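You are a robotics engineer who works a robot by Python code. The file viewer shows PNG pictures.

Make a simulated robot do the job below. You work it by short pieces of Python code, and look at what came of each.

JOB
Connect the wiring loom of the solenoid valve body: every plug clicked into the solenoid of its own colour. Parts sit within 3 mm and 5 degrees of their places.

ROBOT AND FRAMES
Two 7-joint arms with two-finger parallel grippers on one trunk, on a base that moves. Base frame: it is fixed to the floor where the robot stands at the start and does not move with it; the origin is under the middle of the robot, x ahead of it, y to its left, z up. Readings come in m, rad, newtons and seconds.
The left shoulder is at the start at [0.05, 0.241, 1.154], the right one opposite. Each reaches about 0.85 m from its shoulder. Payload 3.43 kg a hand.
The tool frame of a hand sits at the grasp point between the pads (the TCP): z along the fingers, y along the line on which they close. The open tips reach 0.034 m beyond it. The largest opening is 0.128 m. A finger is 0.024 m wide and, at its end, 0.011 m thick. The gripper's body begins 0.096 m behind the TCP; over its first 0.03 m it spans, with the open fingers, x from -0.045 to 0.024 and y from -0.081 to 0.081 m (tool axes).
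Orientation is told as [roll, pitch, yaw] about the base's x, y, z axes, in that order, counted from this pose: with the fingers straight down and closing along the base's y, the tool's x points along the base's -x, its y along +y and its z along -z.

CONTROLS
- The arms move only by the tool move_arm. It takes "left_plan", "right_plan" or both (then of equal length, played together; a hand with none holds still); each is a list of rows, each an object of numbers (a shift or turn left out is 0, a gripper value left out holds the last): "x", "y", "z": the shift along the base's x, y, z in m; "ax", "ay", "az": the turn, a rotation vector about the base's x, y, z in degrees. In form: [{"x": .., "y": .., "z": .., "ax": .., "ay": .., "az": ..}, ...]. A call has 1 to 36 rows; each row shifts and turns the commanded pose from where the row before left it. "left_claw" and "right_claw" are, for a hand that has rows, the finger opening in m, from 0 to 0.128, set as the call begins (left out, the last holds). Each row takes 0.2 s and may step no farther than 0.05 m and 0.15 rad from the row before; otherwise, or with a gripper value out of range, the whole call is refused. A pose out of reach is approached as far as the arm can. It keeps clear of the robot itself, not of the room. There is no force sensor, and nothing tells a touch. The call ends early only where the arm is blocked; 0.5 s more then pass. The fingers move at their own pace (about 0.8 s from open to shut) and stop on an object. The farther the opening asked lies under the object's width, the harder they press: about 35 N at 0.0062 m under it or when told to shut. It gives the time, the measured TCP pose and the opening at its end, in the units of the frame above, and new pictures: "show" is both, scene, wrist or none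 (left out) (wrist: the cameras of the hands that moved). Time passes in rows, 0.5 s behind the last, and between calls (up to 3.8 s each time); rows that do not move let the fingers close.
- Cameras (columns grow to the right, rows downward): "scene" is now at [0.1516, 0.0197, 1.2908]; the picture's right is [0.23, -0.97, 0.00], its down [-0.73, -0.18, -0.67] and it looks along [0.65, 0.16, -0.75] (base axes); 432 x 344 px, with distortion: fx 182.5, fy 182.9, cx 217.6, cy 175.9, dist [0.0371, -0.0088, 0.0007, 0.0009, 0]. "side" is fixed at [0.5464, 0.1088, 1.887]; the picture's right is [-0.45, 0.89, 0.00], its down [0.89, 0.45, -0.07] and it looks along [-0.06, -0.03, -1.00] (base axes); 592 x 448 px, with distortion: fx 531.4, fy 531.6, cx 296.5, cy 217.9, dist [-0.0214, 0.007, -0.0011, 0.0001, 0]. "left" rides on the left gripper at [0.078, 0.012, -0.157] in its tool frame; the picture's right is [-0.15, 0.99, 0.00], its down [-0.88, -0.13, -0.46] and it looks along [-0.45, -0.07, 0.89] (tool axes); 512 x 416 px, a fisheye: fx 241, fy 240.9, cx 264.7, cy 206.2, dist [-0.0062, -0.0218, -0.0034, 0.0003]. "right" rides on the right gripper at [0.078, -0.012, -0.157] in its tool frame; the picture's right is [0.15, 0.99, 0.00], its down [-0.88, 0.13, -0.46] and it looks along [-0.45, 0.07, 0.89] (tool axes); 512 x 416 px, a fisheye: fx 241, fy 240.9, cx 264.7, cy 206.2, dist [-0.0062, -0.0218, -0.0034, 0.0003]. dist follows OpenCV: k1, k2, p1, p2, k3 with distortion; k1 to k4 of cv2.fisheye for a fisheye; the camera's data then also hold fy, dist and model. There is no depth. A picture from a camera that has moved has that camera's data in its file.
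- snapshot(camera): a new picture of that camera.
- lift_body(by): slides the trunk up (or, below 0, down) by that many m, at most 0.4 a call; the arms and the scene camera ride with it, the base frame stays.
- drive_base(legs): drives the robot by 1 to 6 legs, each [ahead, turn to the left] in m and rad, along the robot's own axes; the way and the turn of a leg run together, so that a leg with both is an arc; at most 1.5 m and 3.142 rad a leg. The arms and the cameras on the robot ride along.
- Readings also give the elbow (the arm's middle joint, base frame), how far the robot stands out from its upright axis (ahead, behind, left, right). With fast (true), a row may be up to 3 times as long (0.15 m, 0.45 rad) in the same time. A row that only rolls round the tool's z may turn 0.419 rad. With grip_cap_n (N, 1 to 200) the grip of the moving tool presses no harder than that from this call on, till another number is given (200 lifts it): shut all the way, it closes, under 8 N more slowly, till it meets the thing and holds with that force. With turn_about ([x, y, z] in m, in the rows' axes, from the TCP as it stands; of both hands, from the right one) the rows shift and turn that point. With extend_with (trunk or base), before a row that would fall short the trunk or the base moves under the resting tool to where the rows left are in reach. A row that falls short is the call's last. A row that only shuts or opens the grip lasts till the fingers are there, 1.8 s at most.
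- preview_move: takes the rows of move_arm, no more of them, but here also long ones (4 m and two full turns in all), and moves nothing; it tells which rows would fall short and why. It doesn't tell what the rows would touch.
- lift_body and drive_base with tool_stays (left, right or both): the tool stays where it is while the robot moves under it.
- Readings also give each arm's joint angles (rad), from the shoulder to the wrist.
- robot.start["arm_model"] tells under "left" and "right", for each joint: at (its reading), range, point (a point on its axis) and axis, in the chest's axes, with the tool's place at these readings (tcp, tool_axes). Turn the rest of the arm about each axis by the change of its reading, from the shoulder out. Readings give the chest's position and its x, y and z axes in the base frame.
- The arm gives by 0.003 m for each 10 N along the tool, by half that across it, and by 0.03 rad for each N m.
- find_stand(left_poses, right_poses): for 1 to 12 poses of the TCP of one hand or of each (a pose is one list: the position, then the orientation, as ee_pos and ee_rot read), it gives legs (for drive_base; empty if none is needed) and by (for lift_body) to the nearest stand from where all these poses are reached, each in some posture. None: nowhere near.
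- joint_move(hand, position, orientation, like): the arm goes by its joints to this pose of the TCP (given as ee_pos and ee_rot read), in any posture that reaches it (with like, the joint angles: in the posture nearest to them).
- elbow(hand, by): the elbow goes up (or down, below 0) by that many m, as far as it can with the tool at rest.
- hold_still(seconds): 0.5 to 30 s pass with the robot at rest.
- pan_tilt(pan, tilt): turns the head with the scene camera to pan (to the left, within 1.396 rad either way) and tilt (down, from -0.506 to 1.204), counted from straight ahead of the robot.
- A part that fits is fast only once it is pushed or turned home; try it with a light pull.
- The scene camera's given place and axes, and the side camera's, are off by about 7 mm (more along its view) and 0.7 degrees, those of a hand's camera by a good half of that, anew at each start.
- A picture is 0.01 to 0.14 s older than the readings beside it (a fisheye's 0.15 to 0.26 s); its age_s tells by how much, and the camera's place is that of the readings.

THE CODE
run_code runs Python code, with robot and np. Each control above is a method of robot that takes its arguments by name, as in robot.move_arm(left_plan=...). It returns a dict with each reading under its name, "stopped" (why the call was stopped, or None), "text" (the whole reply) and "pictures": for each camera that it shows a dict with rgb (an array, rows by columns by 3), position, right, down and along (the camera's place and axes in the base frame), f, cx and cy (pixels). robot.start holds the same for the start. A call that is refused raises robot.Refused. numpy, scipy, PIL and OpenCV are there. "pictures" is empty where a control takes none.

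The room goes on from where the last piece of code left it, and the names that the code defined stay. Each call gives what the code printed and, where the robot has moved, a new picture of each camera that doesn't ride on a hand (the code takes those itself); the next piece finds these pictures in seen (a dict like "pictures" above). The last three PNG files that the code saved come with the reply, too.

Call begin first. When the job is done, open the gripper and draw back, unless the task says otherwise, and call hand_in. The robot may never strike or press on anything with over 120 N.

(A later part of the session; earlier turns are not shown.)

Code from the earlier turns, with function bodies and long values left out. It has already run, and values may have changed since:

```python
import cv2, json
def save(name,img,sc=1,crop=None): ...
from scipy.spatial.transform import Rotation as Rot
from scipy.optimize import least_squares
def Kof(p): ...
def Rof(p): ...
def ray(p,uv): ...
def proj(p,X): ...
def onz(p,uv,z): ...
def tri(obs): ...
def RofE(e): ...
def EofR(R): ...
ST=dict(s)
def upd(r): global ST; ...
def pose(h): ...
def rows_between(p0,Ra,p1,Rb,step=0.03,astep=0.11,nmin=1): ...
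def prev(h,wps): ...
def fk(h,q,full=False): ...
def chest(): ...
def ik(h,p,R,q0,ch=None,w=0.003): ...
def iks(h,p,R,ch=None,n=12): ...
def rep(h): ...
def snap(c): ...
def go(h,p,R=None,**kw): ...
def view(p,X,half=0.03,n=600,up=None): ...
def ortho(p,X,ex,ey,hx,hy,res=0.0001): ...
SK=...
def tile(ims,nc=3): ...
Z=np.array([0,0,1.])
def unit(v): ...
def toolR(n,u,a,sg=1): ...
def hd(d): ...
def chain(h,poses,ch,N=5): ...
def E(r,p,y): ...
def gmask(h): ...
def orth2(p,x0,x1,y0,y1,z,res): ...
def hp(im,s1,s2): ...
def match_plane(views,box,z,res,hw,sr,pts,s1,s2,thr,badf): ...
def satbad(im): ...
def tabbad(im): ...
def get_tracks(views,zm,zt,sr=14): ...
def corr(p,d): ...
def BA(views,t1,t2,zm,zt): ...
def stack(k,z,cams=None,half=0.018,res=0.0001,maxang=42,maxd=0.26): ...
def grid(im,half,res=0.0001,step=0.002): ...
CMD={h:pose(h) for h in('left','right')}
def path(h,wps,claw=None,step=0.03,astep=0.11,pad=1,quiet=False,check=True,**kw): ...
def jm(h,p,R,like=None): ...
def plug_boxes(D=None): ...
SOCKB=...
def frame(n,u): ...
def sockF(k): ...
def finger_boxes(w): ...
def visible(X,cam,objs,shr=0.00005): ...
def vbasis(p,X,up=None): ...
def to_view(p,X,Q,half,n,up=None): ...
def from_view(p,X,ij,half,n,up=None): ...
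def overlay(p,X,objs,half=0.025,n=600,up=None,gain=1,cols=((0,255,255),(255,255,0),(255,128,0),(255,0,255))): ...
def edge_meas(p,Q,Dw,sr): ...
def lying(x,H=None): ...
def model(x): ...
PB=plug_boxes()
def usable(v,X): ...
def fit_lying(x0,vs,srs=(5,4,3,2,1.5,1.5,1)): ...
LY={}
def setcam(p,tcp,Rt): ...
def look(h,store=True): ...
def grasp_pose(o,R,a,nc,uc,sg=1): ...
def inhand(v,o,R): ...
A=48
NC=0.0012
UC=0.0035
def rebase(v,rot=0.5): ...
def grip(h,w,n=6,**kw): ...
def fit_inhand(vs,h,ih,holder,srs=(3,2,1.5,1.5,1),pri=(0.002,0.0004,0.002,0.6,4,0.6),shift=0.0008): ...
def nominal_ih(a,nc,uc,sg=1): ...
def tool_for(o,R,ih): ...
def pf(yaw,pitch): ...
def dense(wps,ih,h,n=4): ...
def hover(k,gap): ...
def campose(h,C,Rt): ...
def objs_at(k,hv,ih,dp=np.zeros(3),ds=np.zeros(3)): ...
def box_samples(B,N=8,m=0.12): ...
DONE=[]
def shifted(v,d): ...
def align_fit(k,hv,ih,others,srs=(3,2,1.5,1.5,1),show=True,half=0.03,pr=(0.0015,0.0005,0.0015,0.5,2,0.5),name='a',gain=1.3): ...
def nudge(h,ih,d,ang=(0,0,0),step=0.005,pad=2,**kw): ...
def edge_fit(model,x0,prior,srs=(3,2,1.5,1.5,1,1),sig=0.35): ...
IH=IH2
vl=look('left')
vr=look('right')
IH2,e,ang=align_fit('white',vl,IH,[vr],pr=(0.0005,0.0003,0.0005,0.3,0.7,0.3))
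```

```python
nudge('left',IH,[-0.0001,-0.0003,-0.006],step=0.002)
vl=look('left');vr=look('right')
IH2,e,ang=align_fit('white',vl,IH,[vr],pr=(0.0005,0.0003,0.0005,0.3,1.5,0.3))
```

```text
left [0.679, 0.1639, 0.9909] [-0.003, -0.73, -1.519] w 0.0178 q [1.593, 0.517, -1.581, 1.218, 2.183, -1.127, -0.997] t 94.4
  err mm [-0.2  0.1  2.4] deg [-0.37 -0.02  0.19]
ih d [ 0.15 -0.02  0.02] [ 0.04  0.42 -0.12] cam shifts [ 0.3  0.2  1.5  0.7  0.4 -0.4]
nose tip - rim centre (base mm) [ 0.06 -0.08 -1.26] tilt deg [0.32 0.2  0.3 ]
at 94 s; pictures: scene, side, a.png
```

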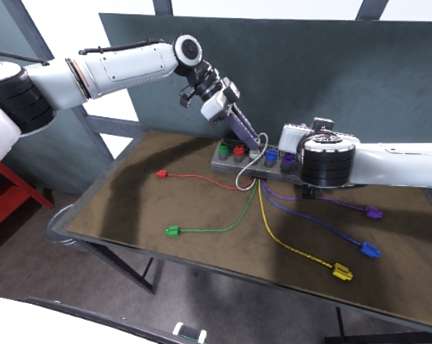

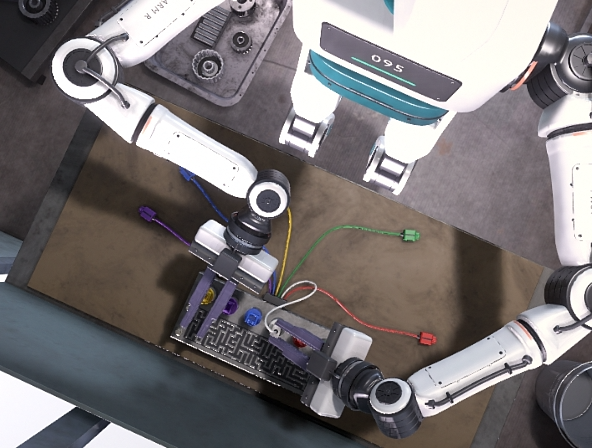

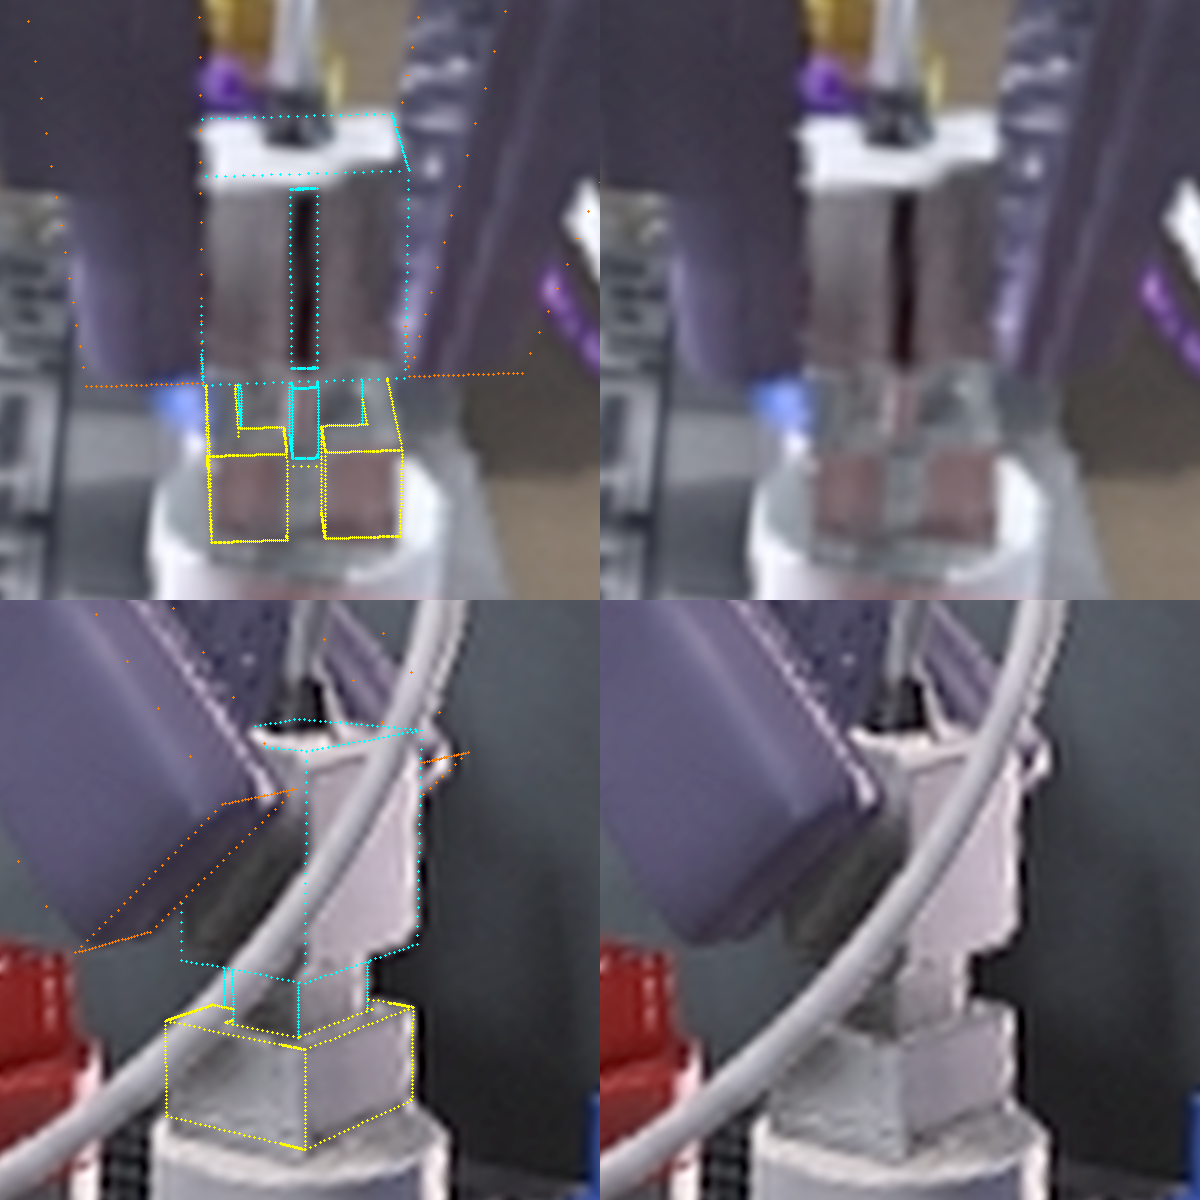

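```python
nudge('left',IH,[0,0,-0.003],step=0.0015)
vl=look('left');vr=look('right')
IH2,e,ang=align_fit('white',vl,IH,[vr],pr=(0.0008,0.0003,0.0008,0.3,2,0.3))
```

```text
left [0.68, 0.1634, 0.9895] [0.003, -0.735, -1.522] w 0.0178 q [1.587, 0.518, -1.578, 1.218, 2.183, -1.124, -1.0] t 95.5
  err mm [ 0.8 -0.4  4. ] deg [-0.64 -0.29  0.25]
ih d [ 0.02  0.05 -0.04] [-0.01  0.12 -0.04] cam shifts [-0.2  1.1  1.7  0.6  0.4 -0.4]
nose tip - rim centre (base mm) [ 0.16 -0.18 -2.28] tilt deg [-0.17 -0.13  0.34]
at 96 s; pictures: scene, side, a.png
```

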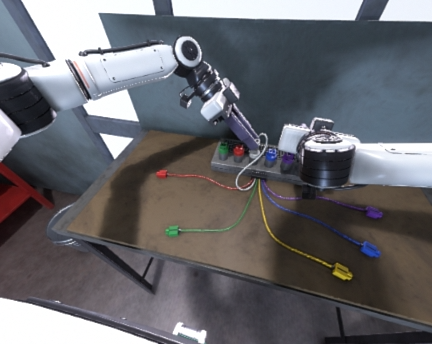

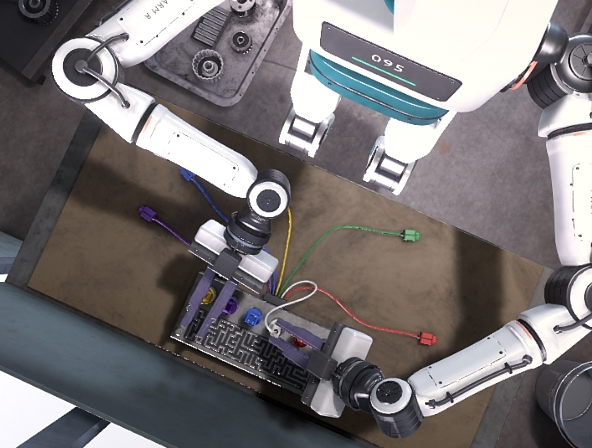

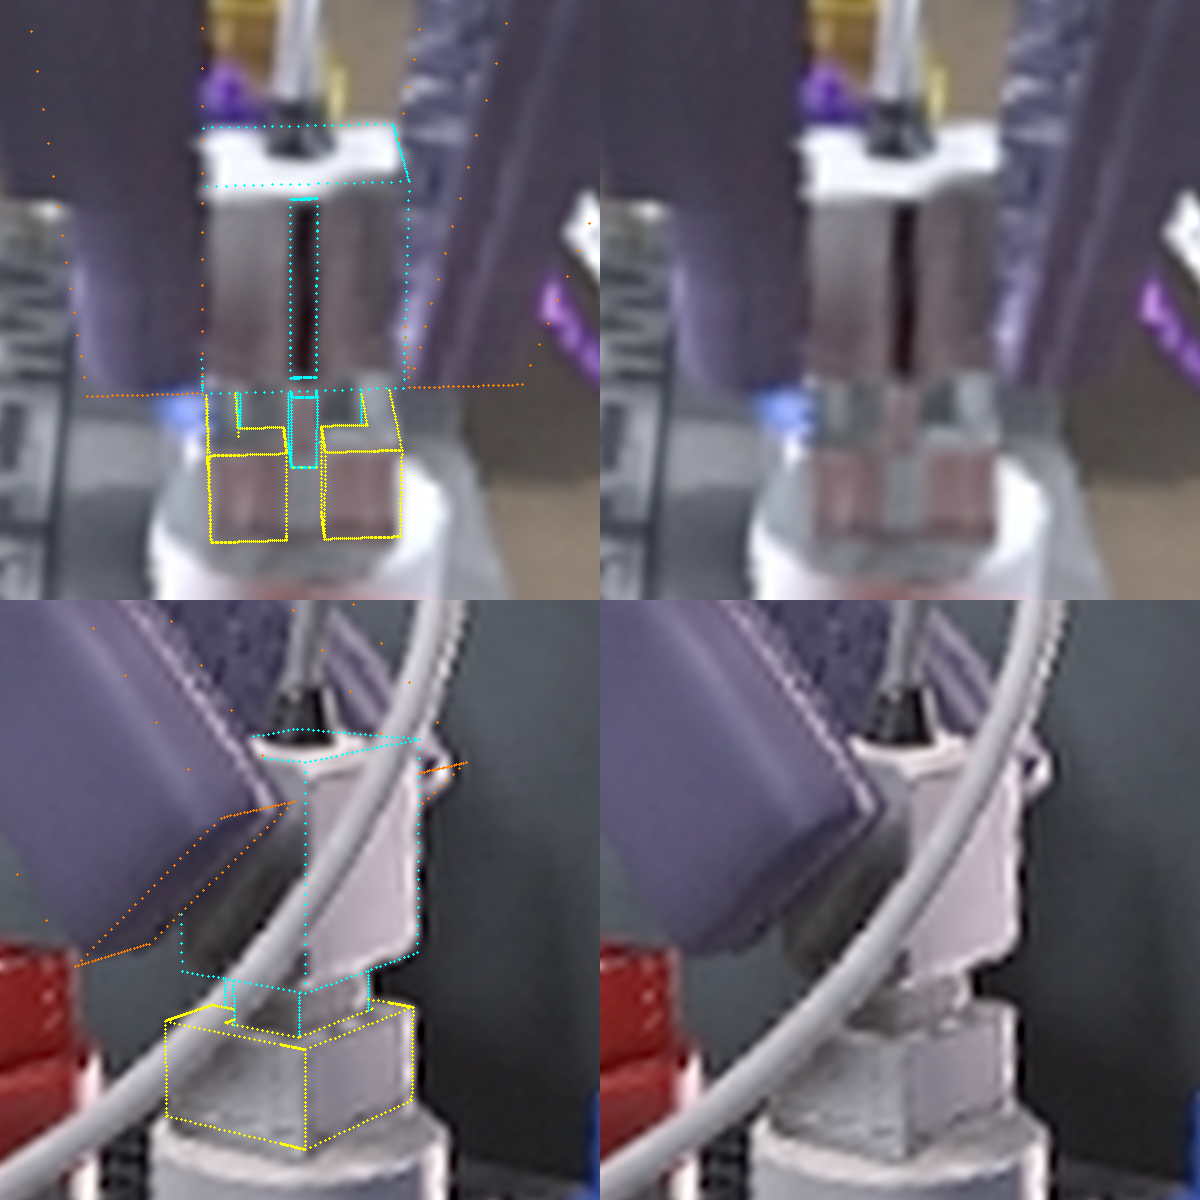

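```python
nudge('left',IH,[0,0,-0.003],step=0.0015)
vl=look('left');vr=look('right')
IH2,e,ang=align_fit('white',vl,IH,[vr],pr=(0.0008,0.0003,0.0008,0.3,2,0.3))
```

```text
left [0.6791, 0.1634, 0.9888] [-0.001, -0.737, -1.525] w 0.0178 q [1.581, 0.517, -1.574, 1.211, 2.187, -1.126, -1.009] t 96.6
  err mm [-0.1 -0.4  6.3] deg [-0.77 -0.13 -0.08]
ih d [ 0.03  0.05 -0.03] [ 0.03 -0.34 -0.11] cam shifts [ 0.9  1.4  1.2  0.8  0.6 -0.5]
nose tip - rim centre (base mm) [ 0.37 -0.21 -2.99] tilt deg [-0.81  0.1   0.12]
at 97 s; pictures: scene, side, a.png
```

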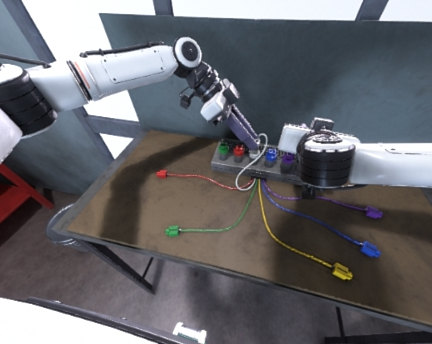

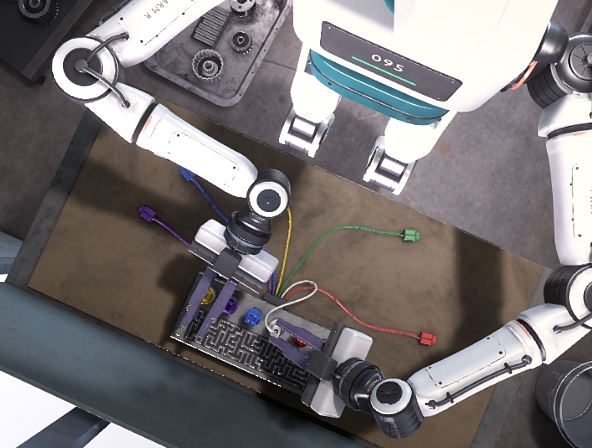

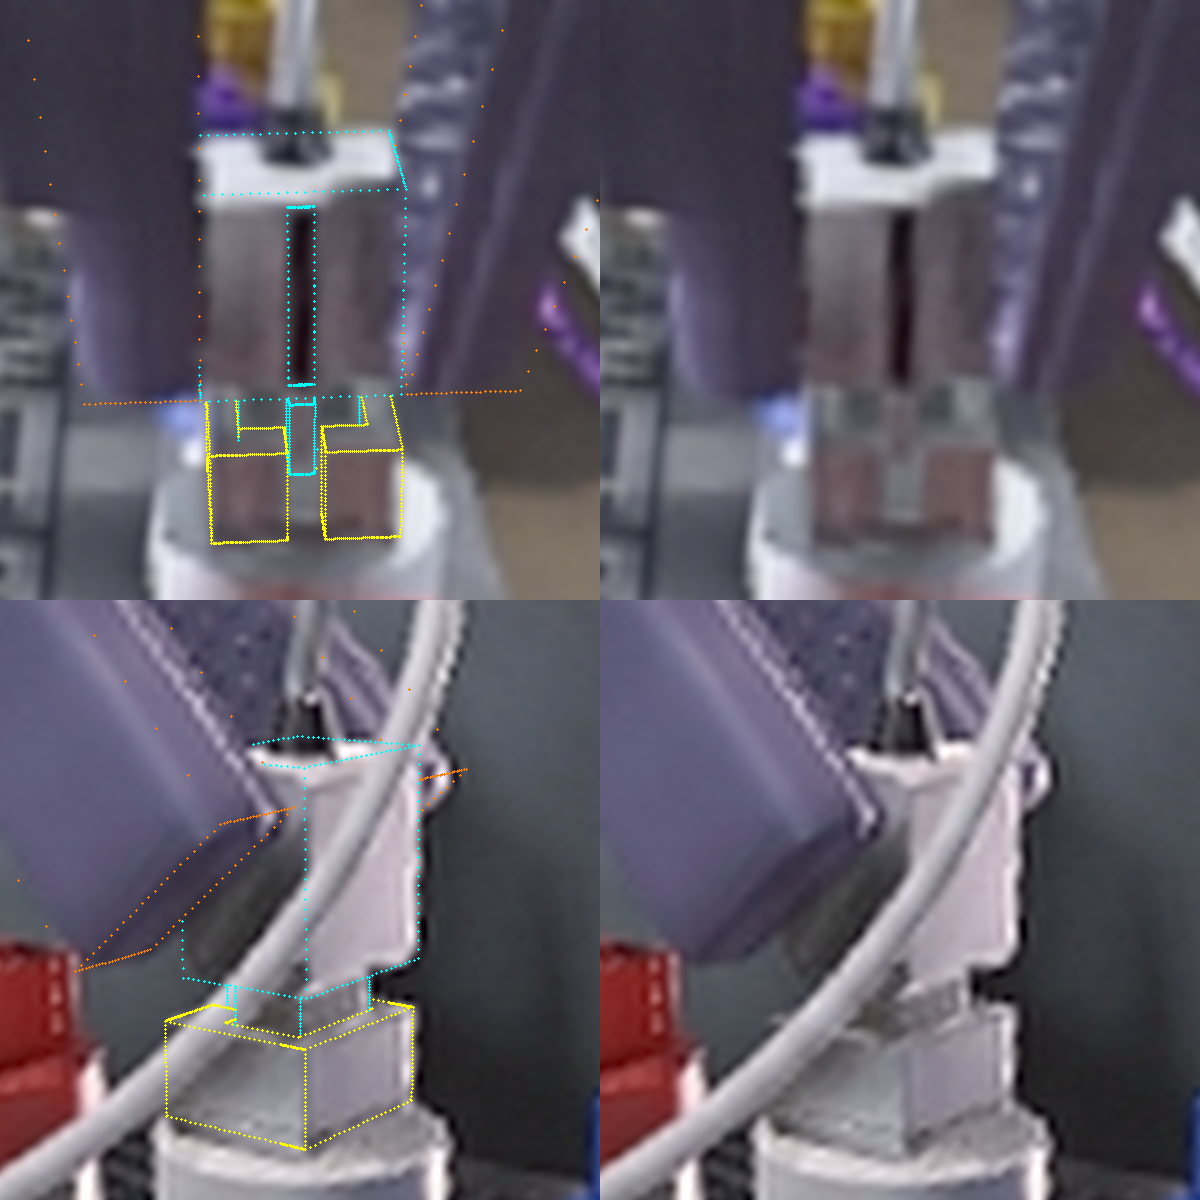

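```python
nudge('left',IH,[-0.0002,0,-0.003],step=0.0015)
vl=look('left');vr=look('right')
IH2,e,ang=align_fit('white',vl,IH,[vr],pr=(0.0008,0.0003,0.0008,0.3,2,0.3))
```

```text
left [0.6796, 0.1642, 0.9886] [-0.001, -0.74, -1.525] w 0.0178 q [1.578, 0.517, -1.573, 1.21, 2.187, -1.127, -1.014] t 97.7
  err mm [0.6 0.4 9.1] deg [-0.94 -0.14 -0.08]
ih d [0.02 0.04 0.08] [ 0.05 -0.33 -0.1 ] cam shifts [ 0.6  0.9  0.9  0.6  0.7 -0.4]
nose tip - rim centre (base mm) [ 0.36 -0.17 -3.69] tilt deg [-1.01  0.07  0.09]
at 98 s; pictures: scene, side, a.png
```

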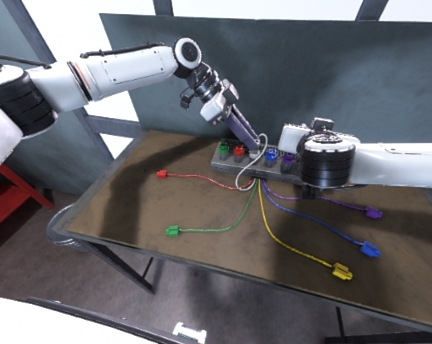

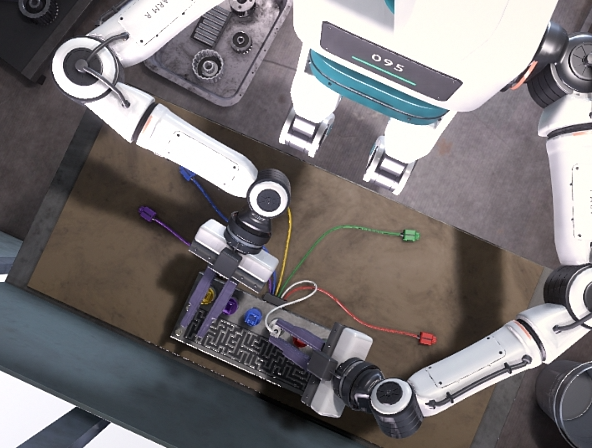

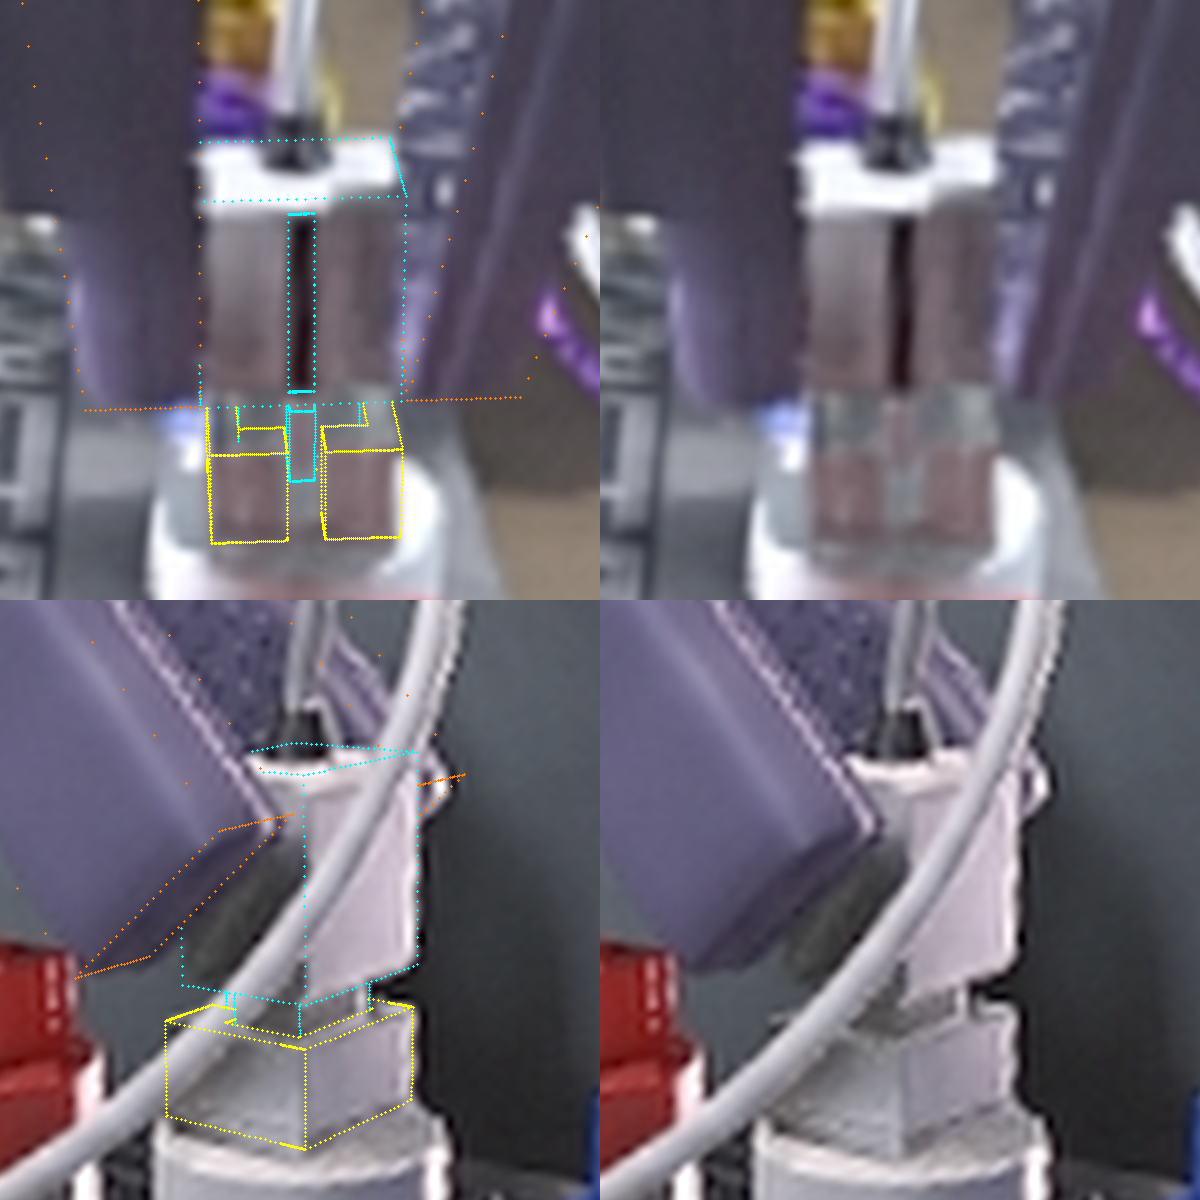

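```python
p0,Rc=CMD['left']
for d in([0,-0.002,0],[0,0.0015,0],[0.0015,0,0],[-0.0015,0,0],[0,0,0]):
    go('left',p0+d,Rc,step=0.002,pad=1,quiet=True)
    vl=look('left');vr=look('right'); print(d,(vl['tcp']-p0)*1e3,ST['left_joint angles'],ST['chest position'])
    IH2,e,ang=align_fit('white',vl,IH,[vr],pr=(0.0008,0.0003,0.0008,0.3,2,0.3))
```

```text
[0, -0.002, 0] [ 0.0141 -0.4821  6.4461] [1.578, 0.511, -1.576, 1.206, 2.178, -1.129, -1.005] [0.1076, 0.0997, 1.159]
ih d [-0.33 -0.06  0.46] [ 0.01  0.32 -0.07] cam shifts [ 0.2  1.3  1.   0.5  0.4 -0.6]
nose tip - rim centre (base mm) [-0.11 -0.05 -6.71] tilt deg [0.24 0.19 0.12]
[0, 0.0015, 0] [-0.3282 -0.8296  5.7303] [1.573, 0.517, -1.571, 1.211, 2.18, -1.126, -1.012] [0.1077, 0.0987, 1.1579]
ih d [-0.16 -0.05  0.24] [ 0.11 -0.49 -0.08] cam shifts [ 0.7  1.4  1.1 -0.1  0.2 -0.2]
nose tip - rim centre (base mm) [ 0.01 -0.59 -7.15] tilt deg [-0.95  0.16 -0.15]
[0.0015, 0, 0] [-0.1493 -0.3835  5.7119] [1.571, 0.51, -1.569, 1.199, 2.182, -1.134, -1.016] [0.1072, 0.099, 1.1579]
ih d [-0.01 -0.08  0.24] [ 0.03  0.59 -0.11] cam shifts [ 0.7  0.7  0.7  0.4  0.5 -0.3]
nose tip - rim centre (base mm) [-0.02 -0.32 -7.67] tilt deg [ 0.21  0.38 -0.08]
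[-0.0015, 0, 0] [ 0.1445 -0.3821  6.1567] [1.573, 0.52, -1.571, 1.222, 2.171, -1.119, -1.004] [0.1079, 0.0989, 1.1579]
ih d [-0.36 -0.05  0.57] [ 0.14 -2.65 -0.16] cam shifts [-0.1  1.6  1.3  0.5  1.  -0.4]
nose tip - rim centre (base mm) [-0.01 -0.79 -6.63] tilt deg [-2.92 -0.08  0.17]
[0, 0, 0] [-0.5224 -0.328   6.2219] [1.573, 0.517, -1.569, 1.213, 2.173, -1.124, -1.007] [0.1075, 0.0991, 1.1579]
ih d [-0.19 -0.08  0.49] [ 0.    1.1  -0.06] cam shifts [ 0.7  0.8  0.3  0.5  0.2 -0.5]
nose tip - rim centre (base mm) [-0.01 -0.16 -7.62] tilt deg [0.84 0.01 0.19]
at 101 s; pictures: scene, side, a.png
```

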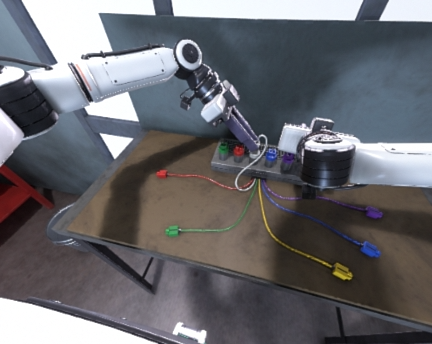

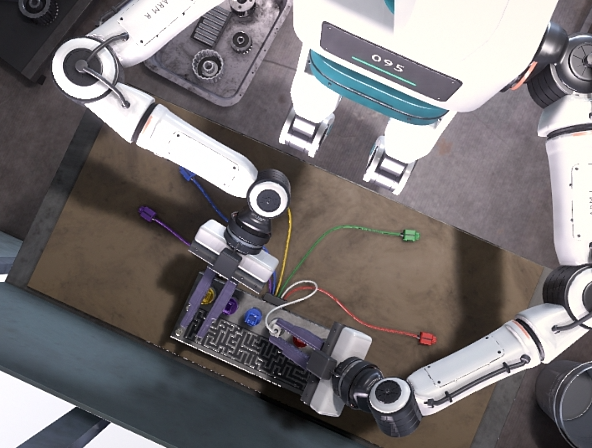

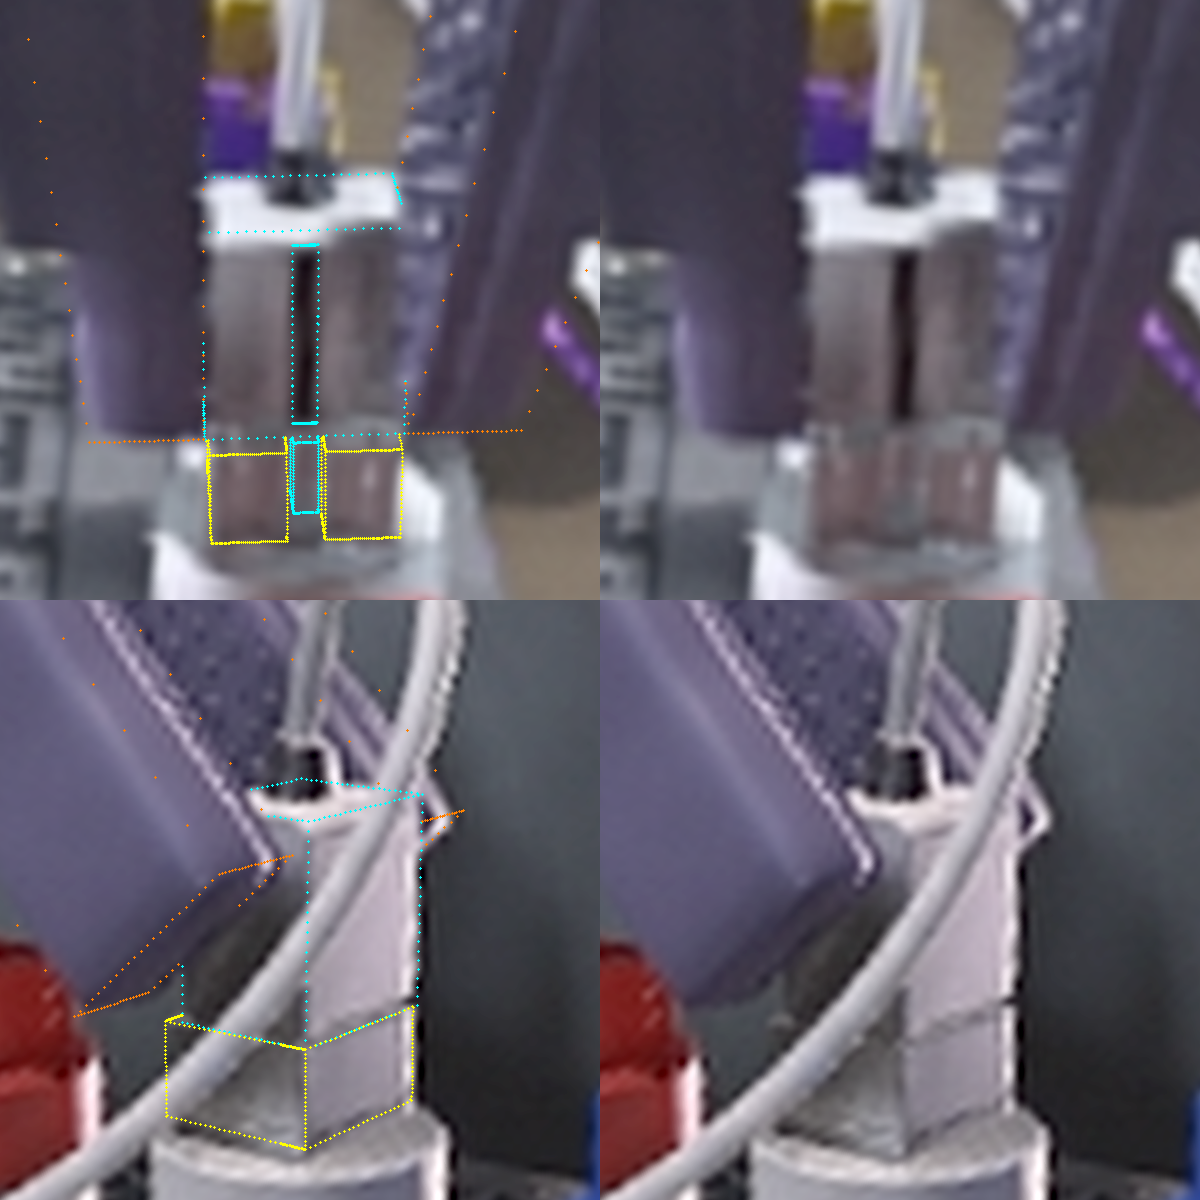

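```python
def dz_track(va,vb,X,half=0.008):
    "image shift (mm, up positive) of the patch at X between two views of one resting camera"
    q=dict(vb); q.update({k:va[k] for k in('position','right','down','along')})
    A_=view(va,X,half,160,up=Z).astype(np.float32); B_=view(q,X,half*2,320,up=Z).astype(np.float32)
    c=cv2.matchTemplate(B_,A_,cv2.TM_CCOEFF_NORMED); a,b=np.unravel_index(c.argmax(),c.shape)
    return np.array([b-80,-(a-80)])*half*2/160*1e3,round(float(c.max()),2)
vr0=vr
pn=p0+[0,-0.0003,0.0062]
for d in([0,-0.0025,-0.009],[0,0,0],[0,0.0005,0.003],[0,0,0]):
    go('left',pn+d,Rc,step=0.002,pad=2,quiet=True)
    vl=look('left');vr=look('right'); print(d,(vl['tcp']-pn)*1e3,'plug top',dz_track(vr0,vr,SK['white']+[0,-0.003,0.022]),'cap',dz_track(vr0,vr,SK['white']+[0,0,-0.014],0.012))
IH2,e,ang=align_fit('white',vl,IH,[vr],pr=(0.0008,0.0003,0.0008,0.3,1,0.3))
```

```text
[0, -0.0025, -0.009] [ 0.0901  0.0937 -0.652 ] plug top (array([ 1.1, -0.7]), 0.96) cap (array([ 1.05, -0.6 ]), 0.94)
[0, 0, 0] [ 0.3788 -0.6687 -0.6086] plug top (array([-0.2,  0.1]), 0.95) cap (array([-0.45,  0.15]), 0.94)
[0, 0.0005, 0.003] [ 0.5835 -0.3313 -0.5958] plug top (array([-0.3,  0.2]), 0.92) cap (array([-0.6 ,  0.15]), 0.94)
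[0, 0, 0] [ 0.7993 -0.7419 -0.6761] plug top (array([0.2, 0.1]), 0.94) cap (array([0.  , 0.15]), 0.95)
ih d [-0.05 -0.    0.09] [-0.02  0.32 -0.07] cam shifts [-0.7  0.5  0.9  0.1  0.1  0.2]
nose tip - rim centre (base mm) [-0.43 -0.54 -7.81] tilt deg [0.69 0.46 0.06]
at 105 s; pictures: scene, side, a.png
```

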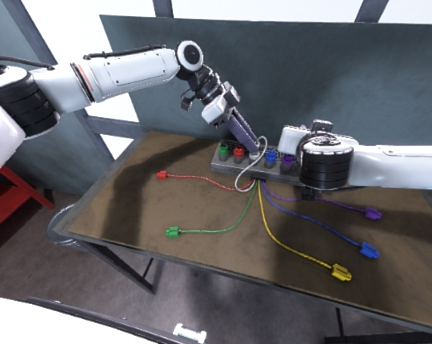

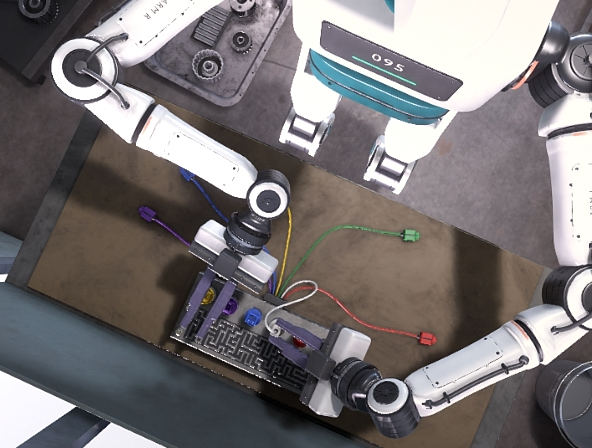

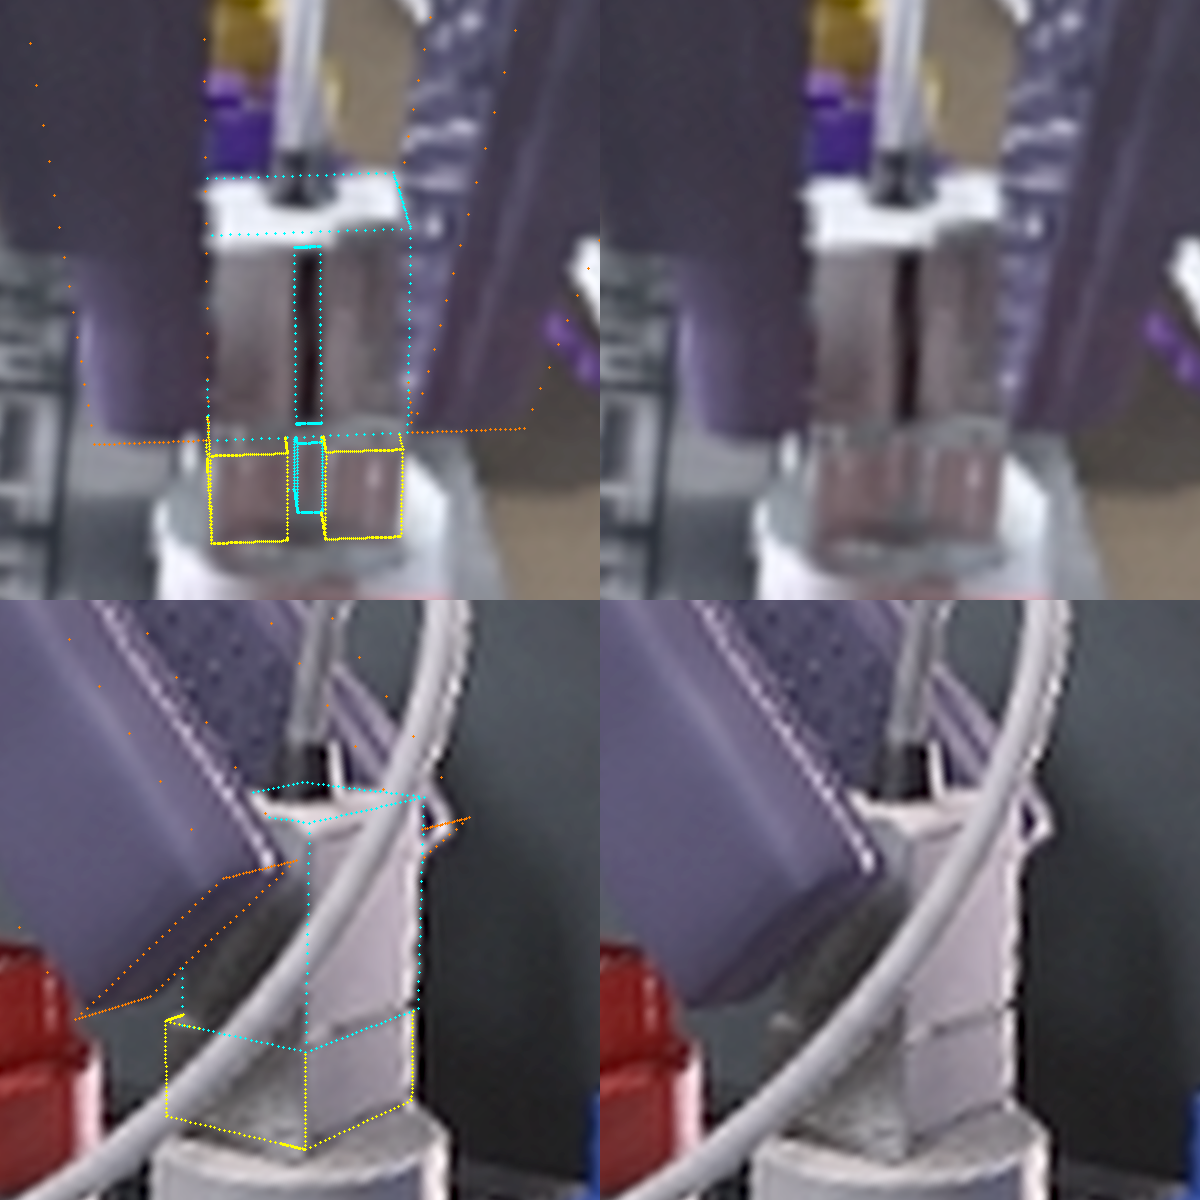

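```python
go('left',pn+[0.0004,-0.0004,-0.0006],Rc,quiet=True)
grip('left',0.034,n=5)
go('left',CMD['left'][0]-0.05*Rc[:,2],None,step=0.0125)
vl=look('left');vr=look('right'); DONE.append('white')
X=SK['white']+0.008*Z
save('a',tile([overlay(v,X,ob,0.03,600,up=Z,gain=1.3) for v in(vl,vr) for ob in([(PB,*hover('white',-0.0079)),(SOCKB,*sockF('white'))],[])],2))
```

```text
left width 0.0339
left [0.6799, 0.1959, 1.0224] [-0.01, -0.722, -1.52] w 0.0339 q [1.616, 0.569, -1.517, 1.201, 2.178, -1.241, -1.005] t 108.7
  err mm [ 1.9 -0.2 -0.1] deg [ 0.07  0.3  -0.13]
at 109 s; pictures: scene, side, a.png
```

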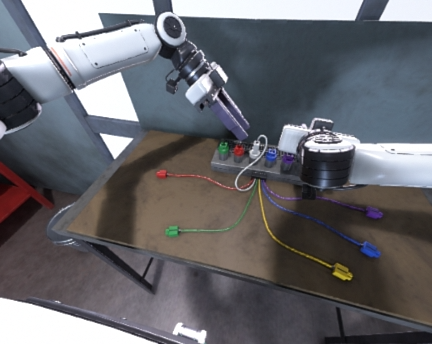

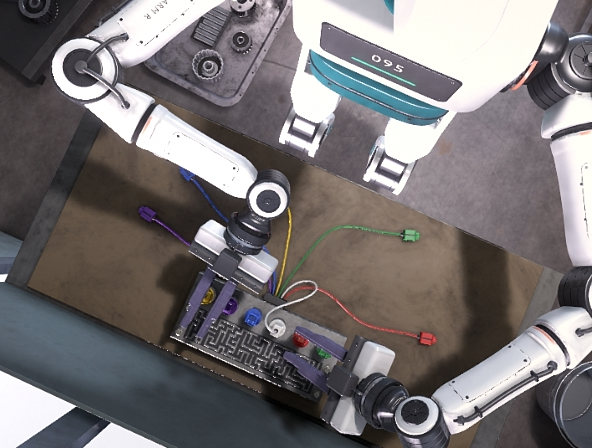

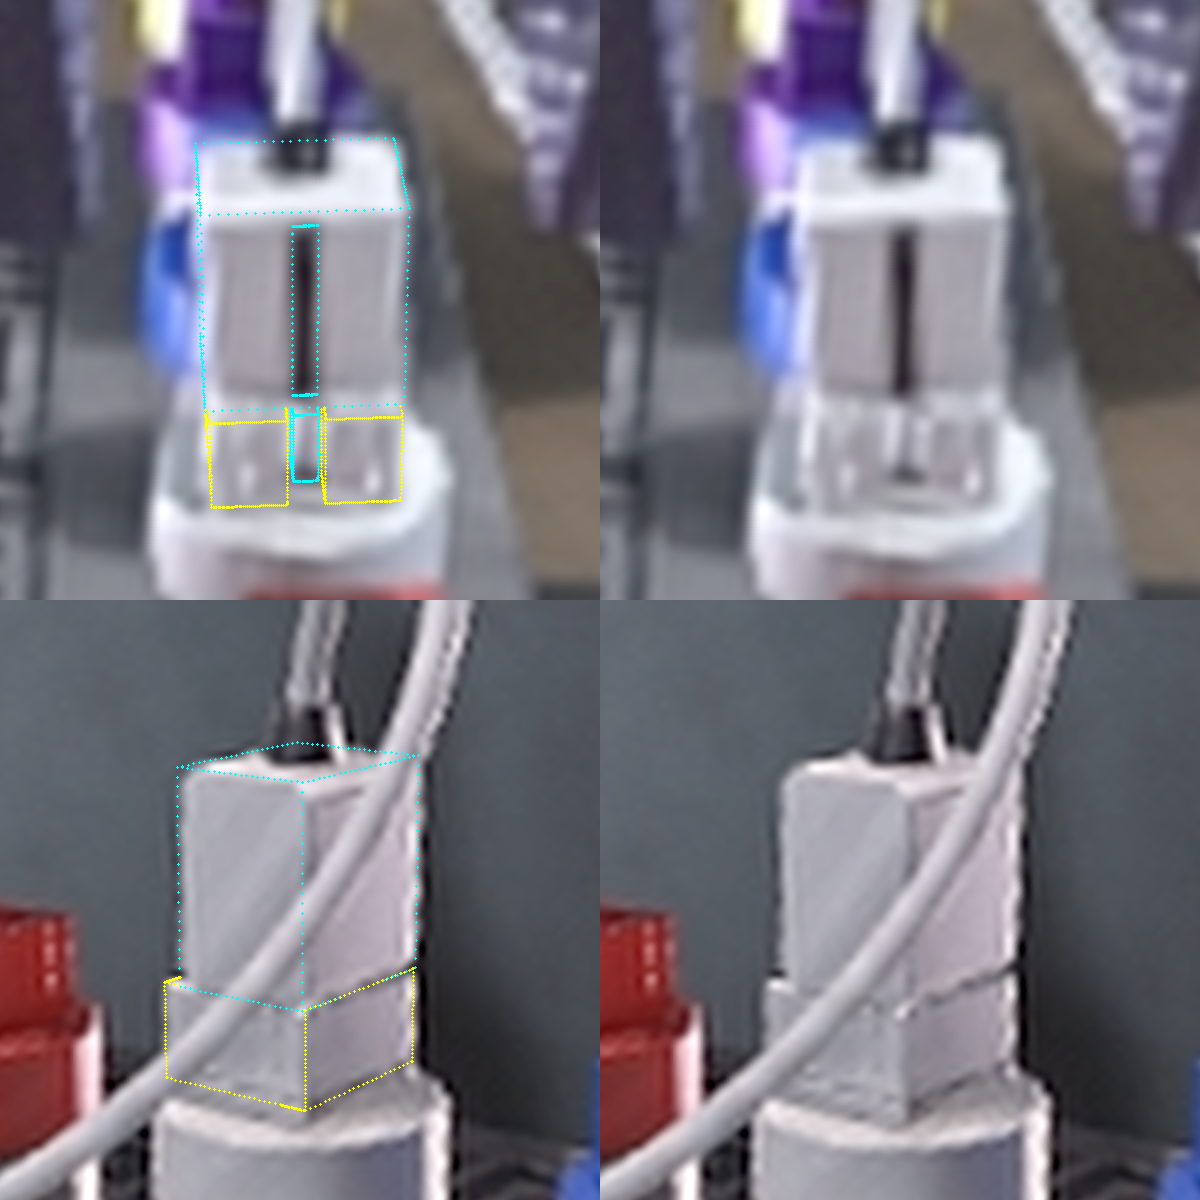

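```python
path('right',[([0.68,-0.04,1.04],E(0,-55,0)),([0.68,-0.08,1.03],E(0,-15,0))])
o,R=lying(LY['red']); gp,gR=grasp_pose(o,R,A,NC,UC)
path('left',[([0.64,0.28,1.06],toolR(hd(100),Z,-20)),([0.59,0.37,1.0],toolR(hd(104),Z,30)),(gp-0.02*gR[:,2]+[0,0,0.03],gR)],claw=0.04)
def pregrasp(h,k,a,nc,uc,sg=1,back=0.015,up=0.004):
    o,R=lying(LY[k]); gp,gR=grasp_pose(o,R,a,nc,uc,sg)
    go(h,gp-back*gR[:,2]+[0,0,up],gR,step=0.012,pad=2)
    v=look(h); LY[k],ims=fit_lying(LY[k],[v]); o,R=lying(LY[k])
    print(LY[k],'tcp-cmd',(v['tcp']-v['cmd'][0])*1e3,'tip centre in plug frame mm',R.T@(v['tcp']+0.034*v['Rt'][:,2]-o)*1e3)
    save('a',overlay(v,o,[(PB,o,R),(finger_boxes(v['w']),v['tcp'],v['Rt'])],0.04,700,gain=1.4)); return v
v=pregrasp('left','red',A,NC,UC)
```

```text
right [0.6819, -0.0802, 1.0334] [-0.001, -0.264, 0.006] w 0.0202 q [1.836, 0.663, -1.637, 1.534, -1.573, 1.513, -2.238] t 111.2
  err mm [ 1.9 -0.2  3.4] deg [-0.05 -0.13  0.33]
left [0.5917, 0.3634, 0.9386] [0.005, 0.835, -1.314] w 0.0403 q [1.78, 0.209, -2.128, 1.299, 1.614, -1.927, -0.393] t 114.8
  err mm [ 2.9 -0.7 -0.3] deg [-0.1  -0.23  0.24]
left [0.5875, 0.369, 0.909] [0.008, 0.833, -1.315] w 0.0403 q [1.737, 0.201, -2.173, 1.292, 1.606, -1.862, -0.372] t 115.8
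  err mm [-0.3  1.3 -0.6] deg [-0.19 -0.37  0.06]
[  0.5793   0.4017 103.303 ] tcp-cmd [-0.0456  0.7298  0.1531] tip centre in plug frame mm [-9.1639 -0.2874 17.5807]
at 116 s; pictures: scene, side, a.png
```

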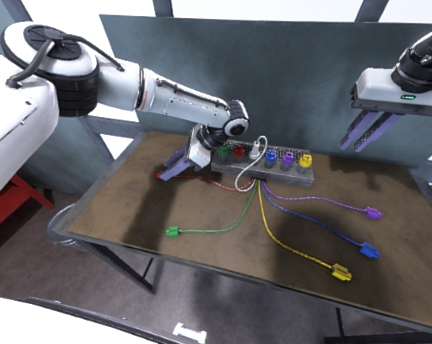

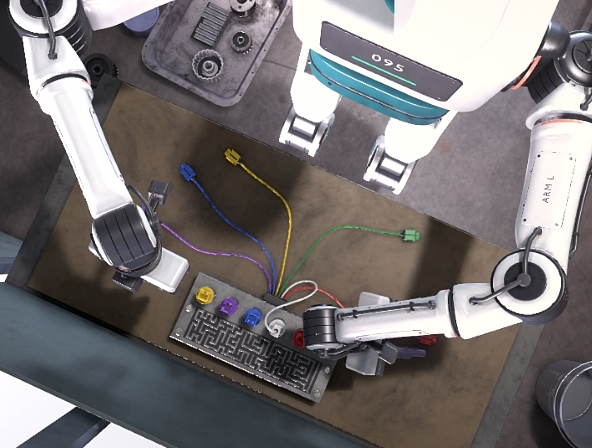

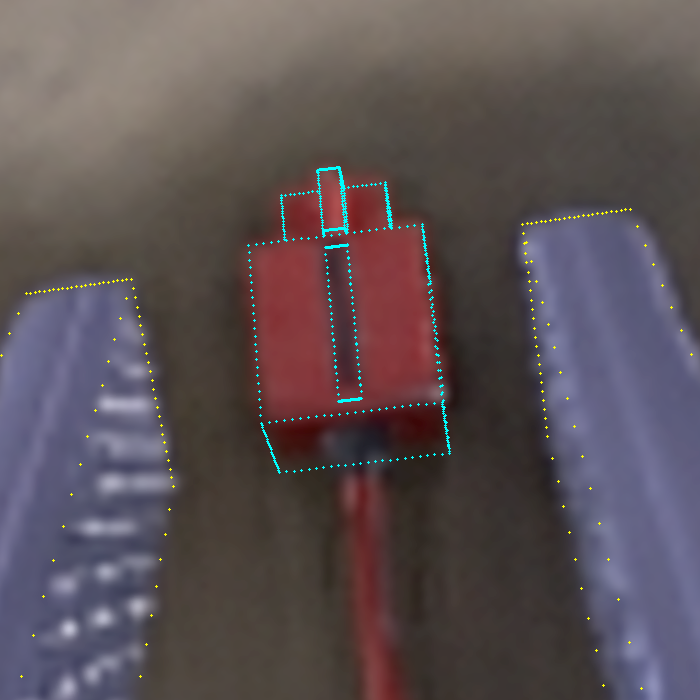

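```python
NC=0.0015;UC=0.003
v=pregrasp('left','red',A,NC,UC,back=0,up=0)
```

```text
left [0.5848, 0.3787, 0.8947] [-0.006, 0.832, -1.339] w 0.0403 q [1.735, 0.23, -2.182, 1.326, 1.587, -1.847, -0.379] t 116.7
  err mm [ 0.   0.1 -0.4] deg [-0.37  0.15  0.23]
[  0.5798   0.4019 104.2997] tcp-cmd [ 0.2197  0.5497 -0.2481] tip centre in plug frame mm [1.7854 0.3165 2.6149]
at 117 s; pictures: scene, side, a.png
```

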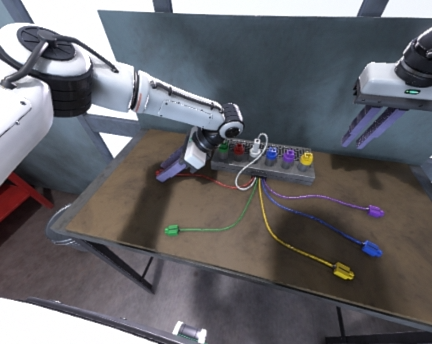

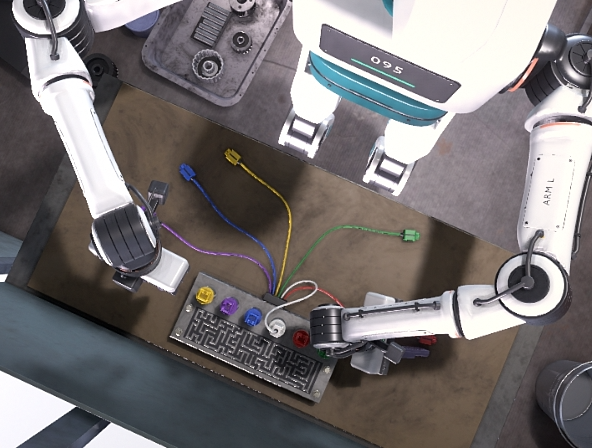

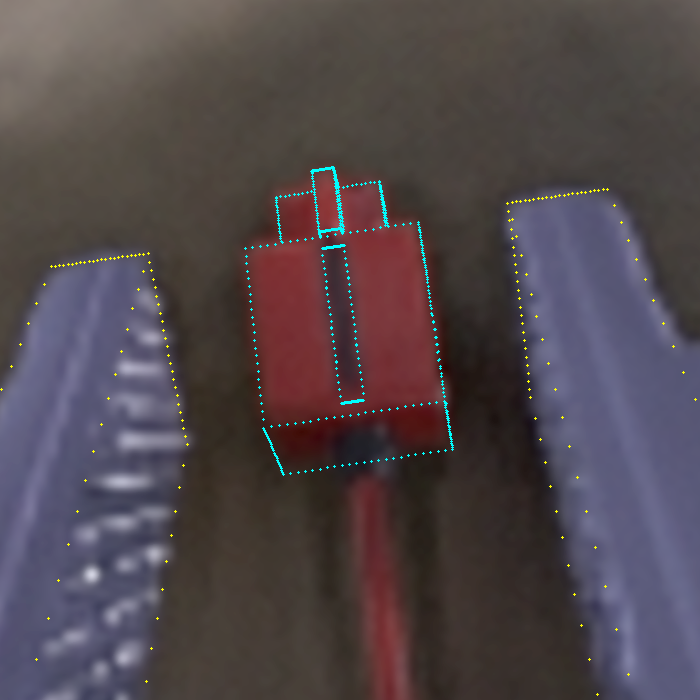

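```python
grip('left',0.0,n=7)
go('left',CMD['left'][0]+[0,-0.004,0.02],None,step=0.012,pad=2)
v=look('left'); IH,ims=fit_inhand([v],'left',nominal_ih(A,0.0018,0.0027),[v],pri=(0.001,0.0005,0.001,0.5,1,0.5))
path('left',dense([([0.585,0.33,0.97],pf(104,38)),([0.595,0.26,1.01],pf(112,85))],IH,'left'),step=0.02,astep=0.1)
path('left',dense([([0.62,0.225,1.015],pf(150,90)),([0.645,0.20,1.01],pf(182.8,90))],IH,'left',n=3),step=0.02,astep=0.1)
vl=look('left');save('a',vl,2)
```

```text
left width 0.0177
left [0.5862, 0.3751, 0.9146] [-0.006, 0.832, -1.337] w 0.0178 q [1.768, 0.234, -2.159, 1.337, 1.602, -1.88, -0.389] t 119.8
  err mm [ 1.4  0.5 -0.5] deg [-0.37  0.15  0.35]
d mm [-0.76  0.12 -0.37] deg [-0.17  0.19  0.13] sd [0.43 0.12 0.87] [0.43 0.93 0.44] shift [0. 0. 0.]
left [0.5864, 0.2809, 1.0348] [-0.013, -0.654, -1.182] w 0.0177 q [1.784, 1.054, -1.623, 1.855, 2.007, -1.079, -0.482] t 124.2
  err mm [ 0.3 -1.1  0. ] deg [-0.4   0.24 -0.17]
left [0.619, 0.1986, 1.0324] [-0.01, -0.742, 0.061] w 0.0177 q [1.925, 0.504, -1.761, 2.056, 1.089, -1.412, 1.639] t 127.6
  err mm [-0.2 -0.1 -0.2] deg [-0.19 -0.33  0.33]
at 128 s; pictures: scene, side, a.png
```

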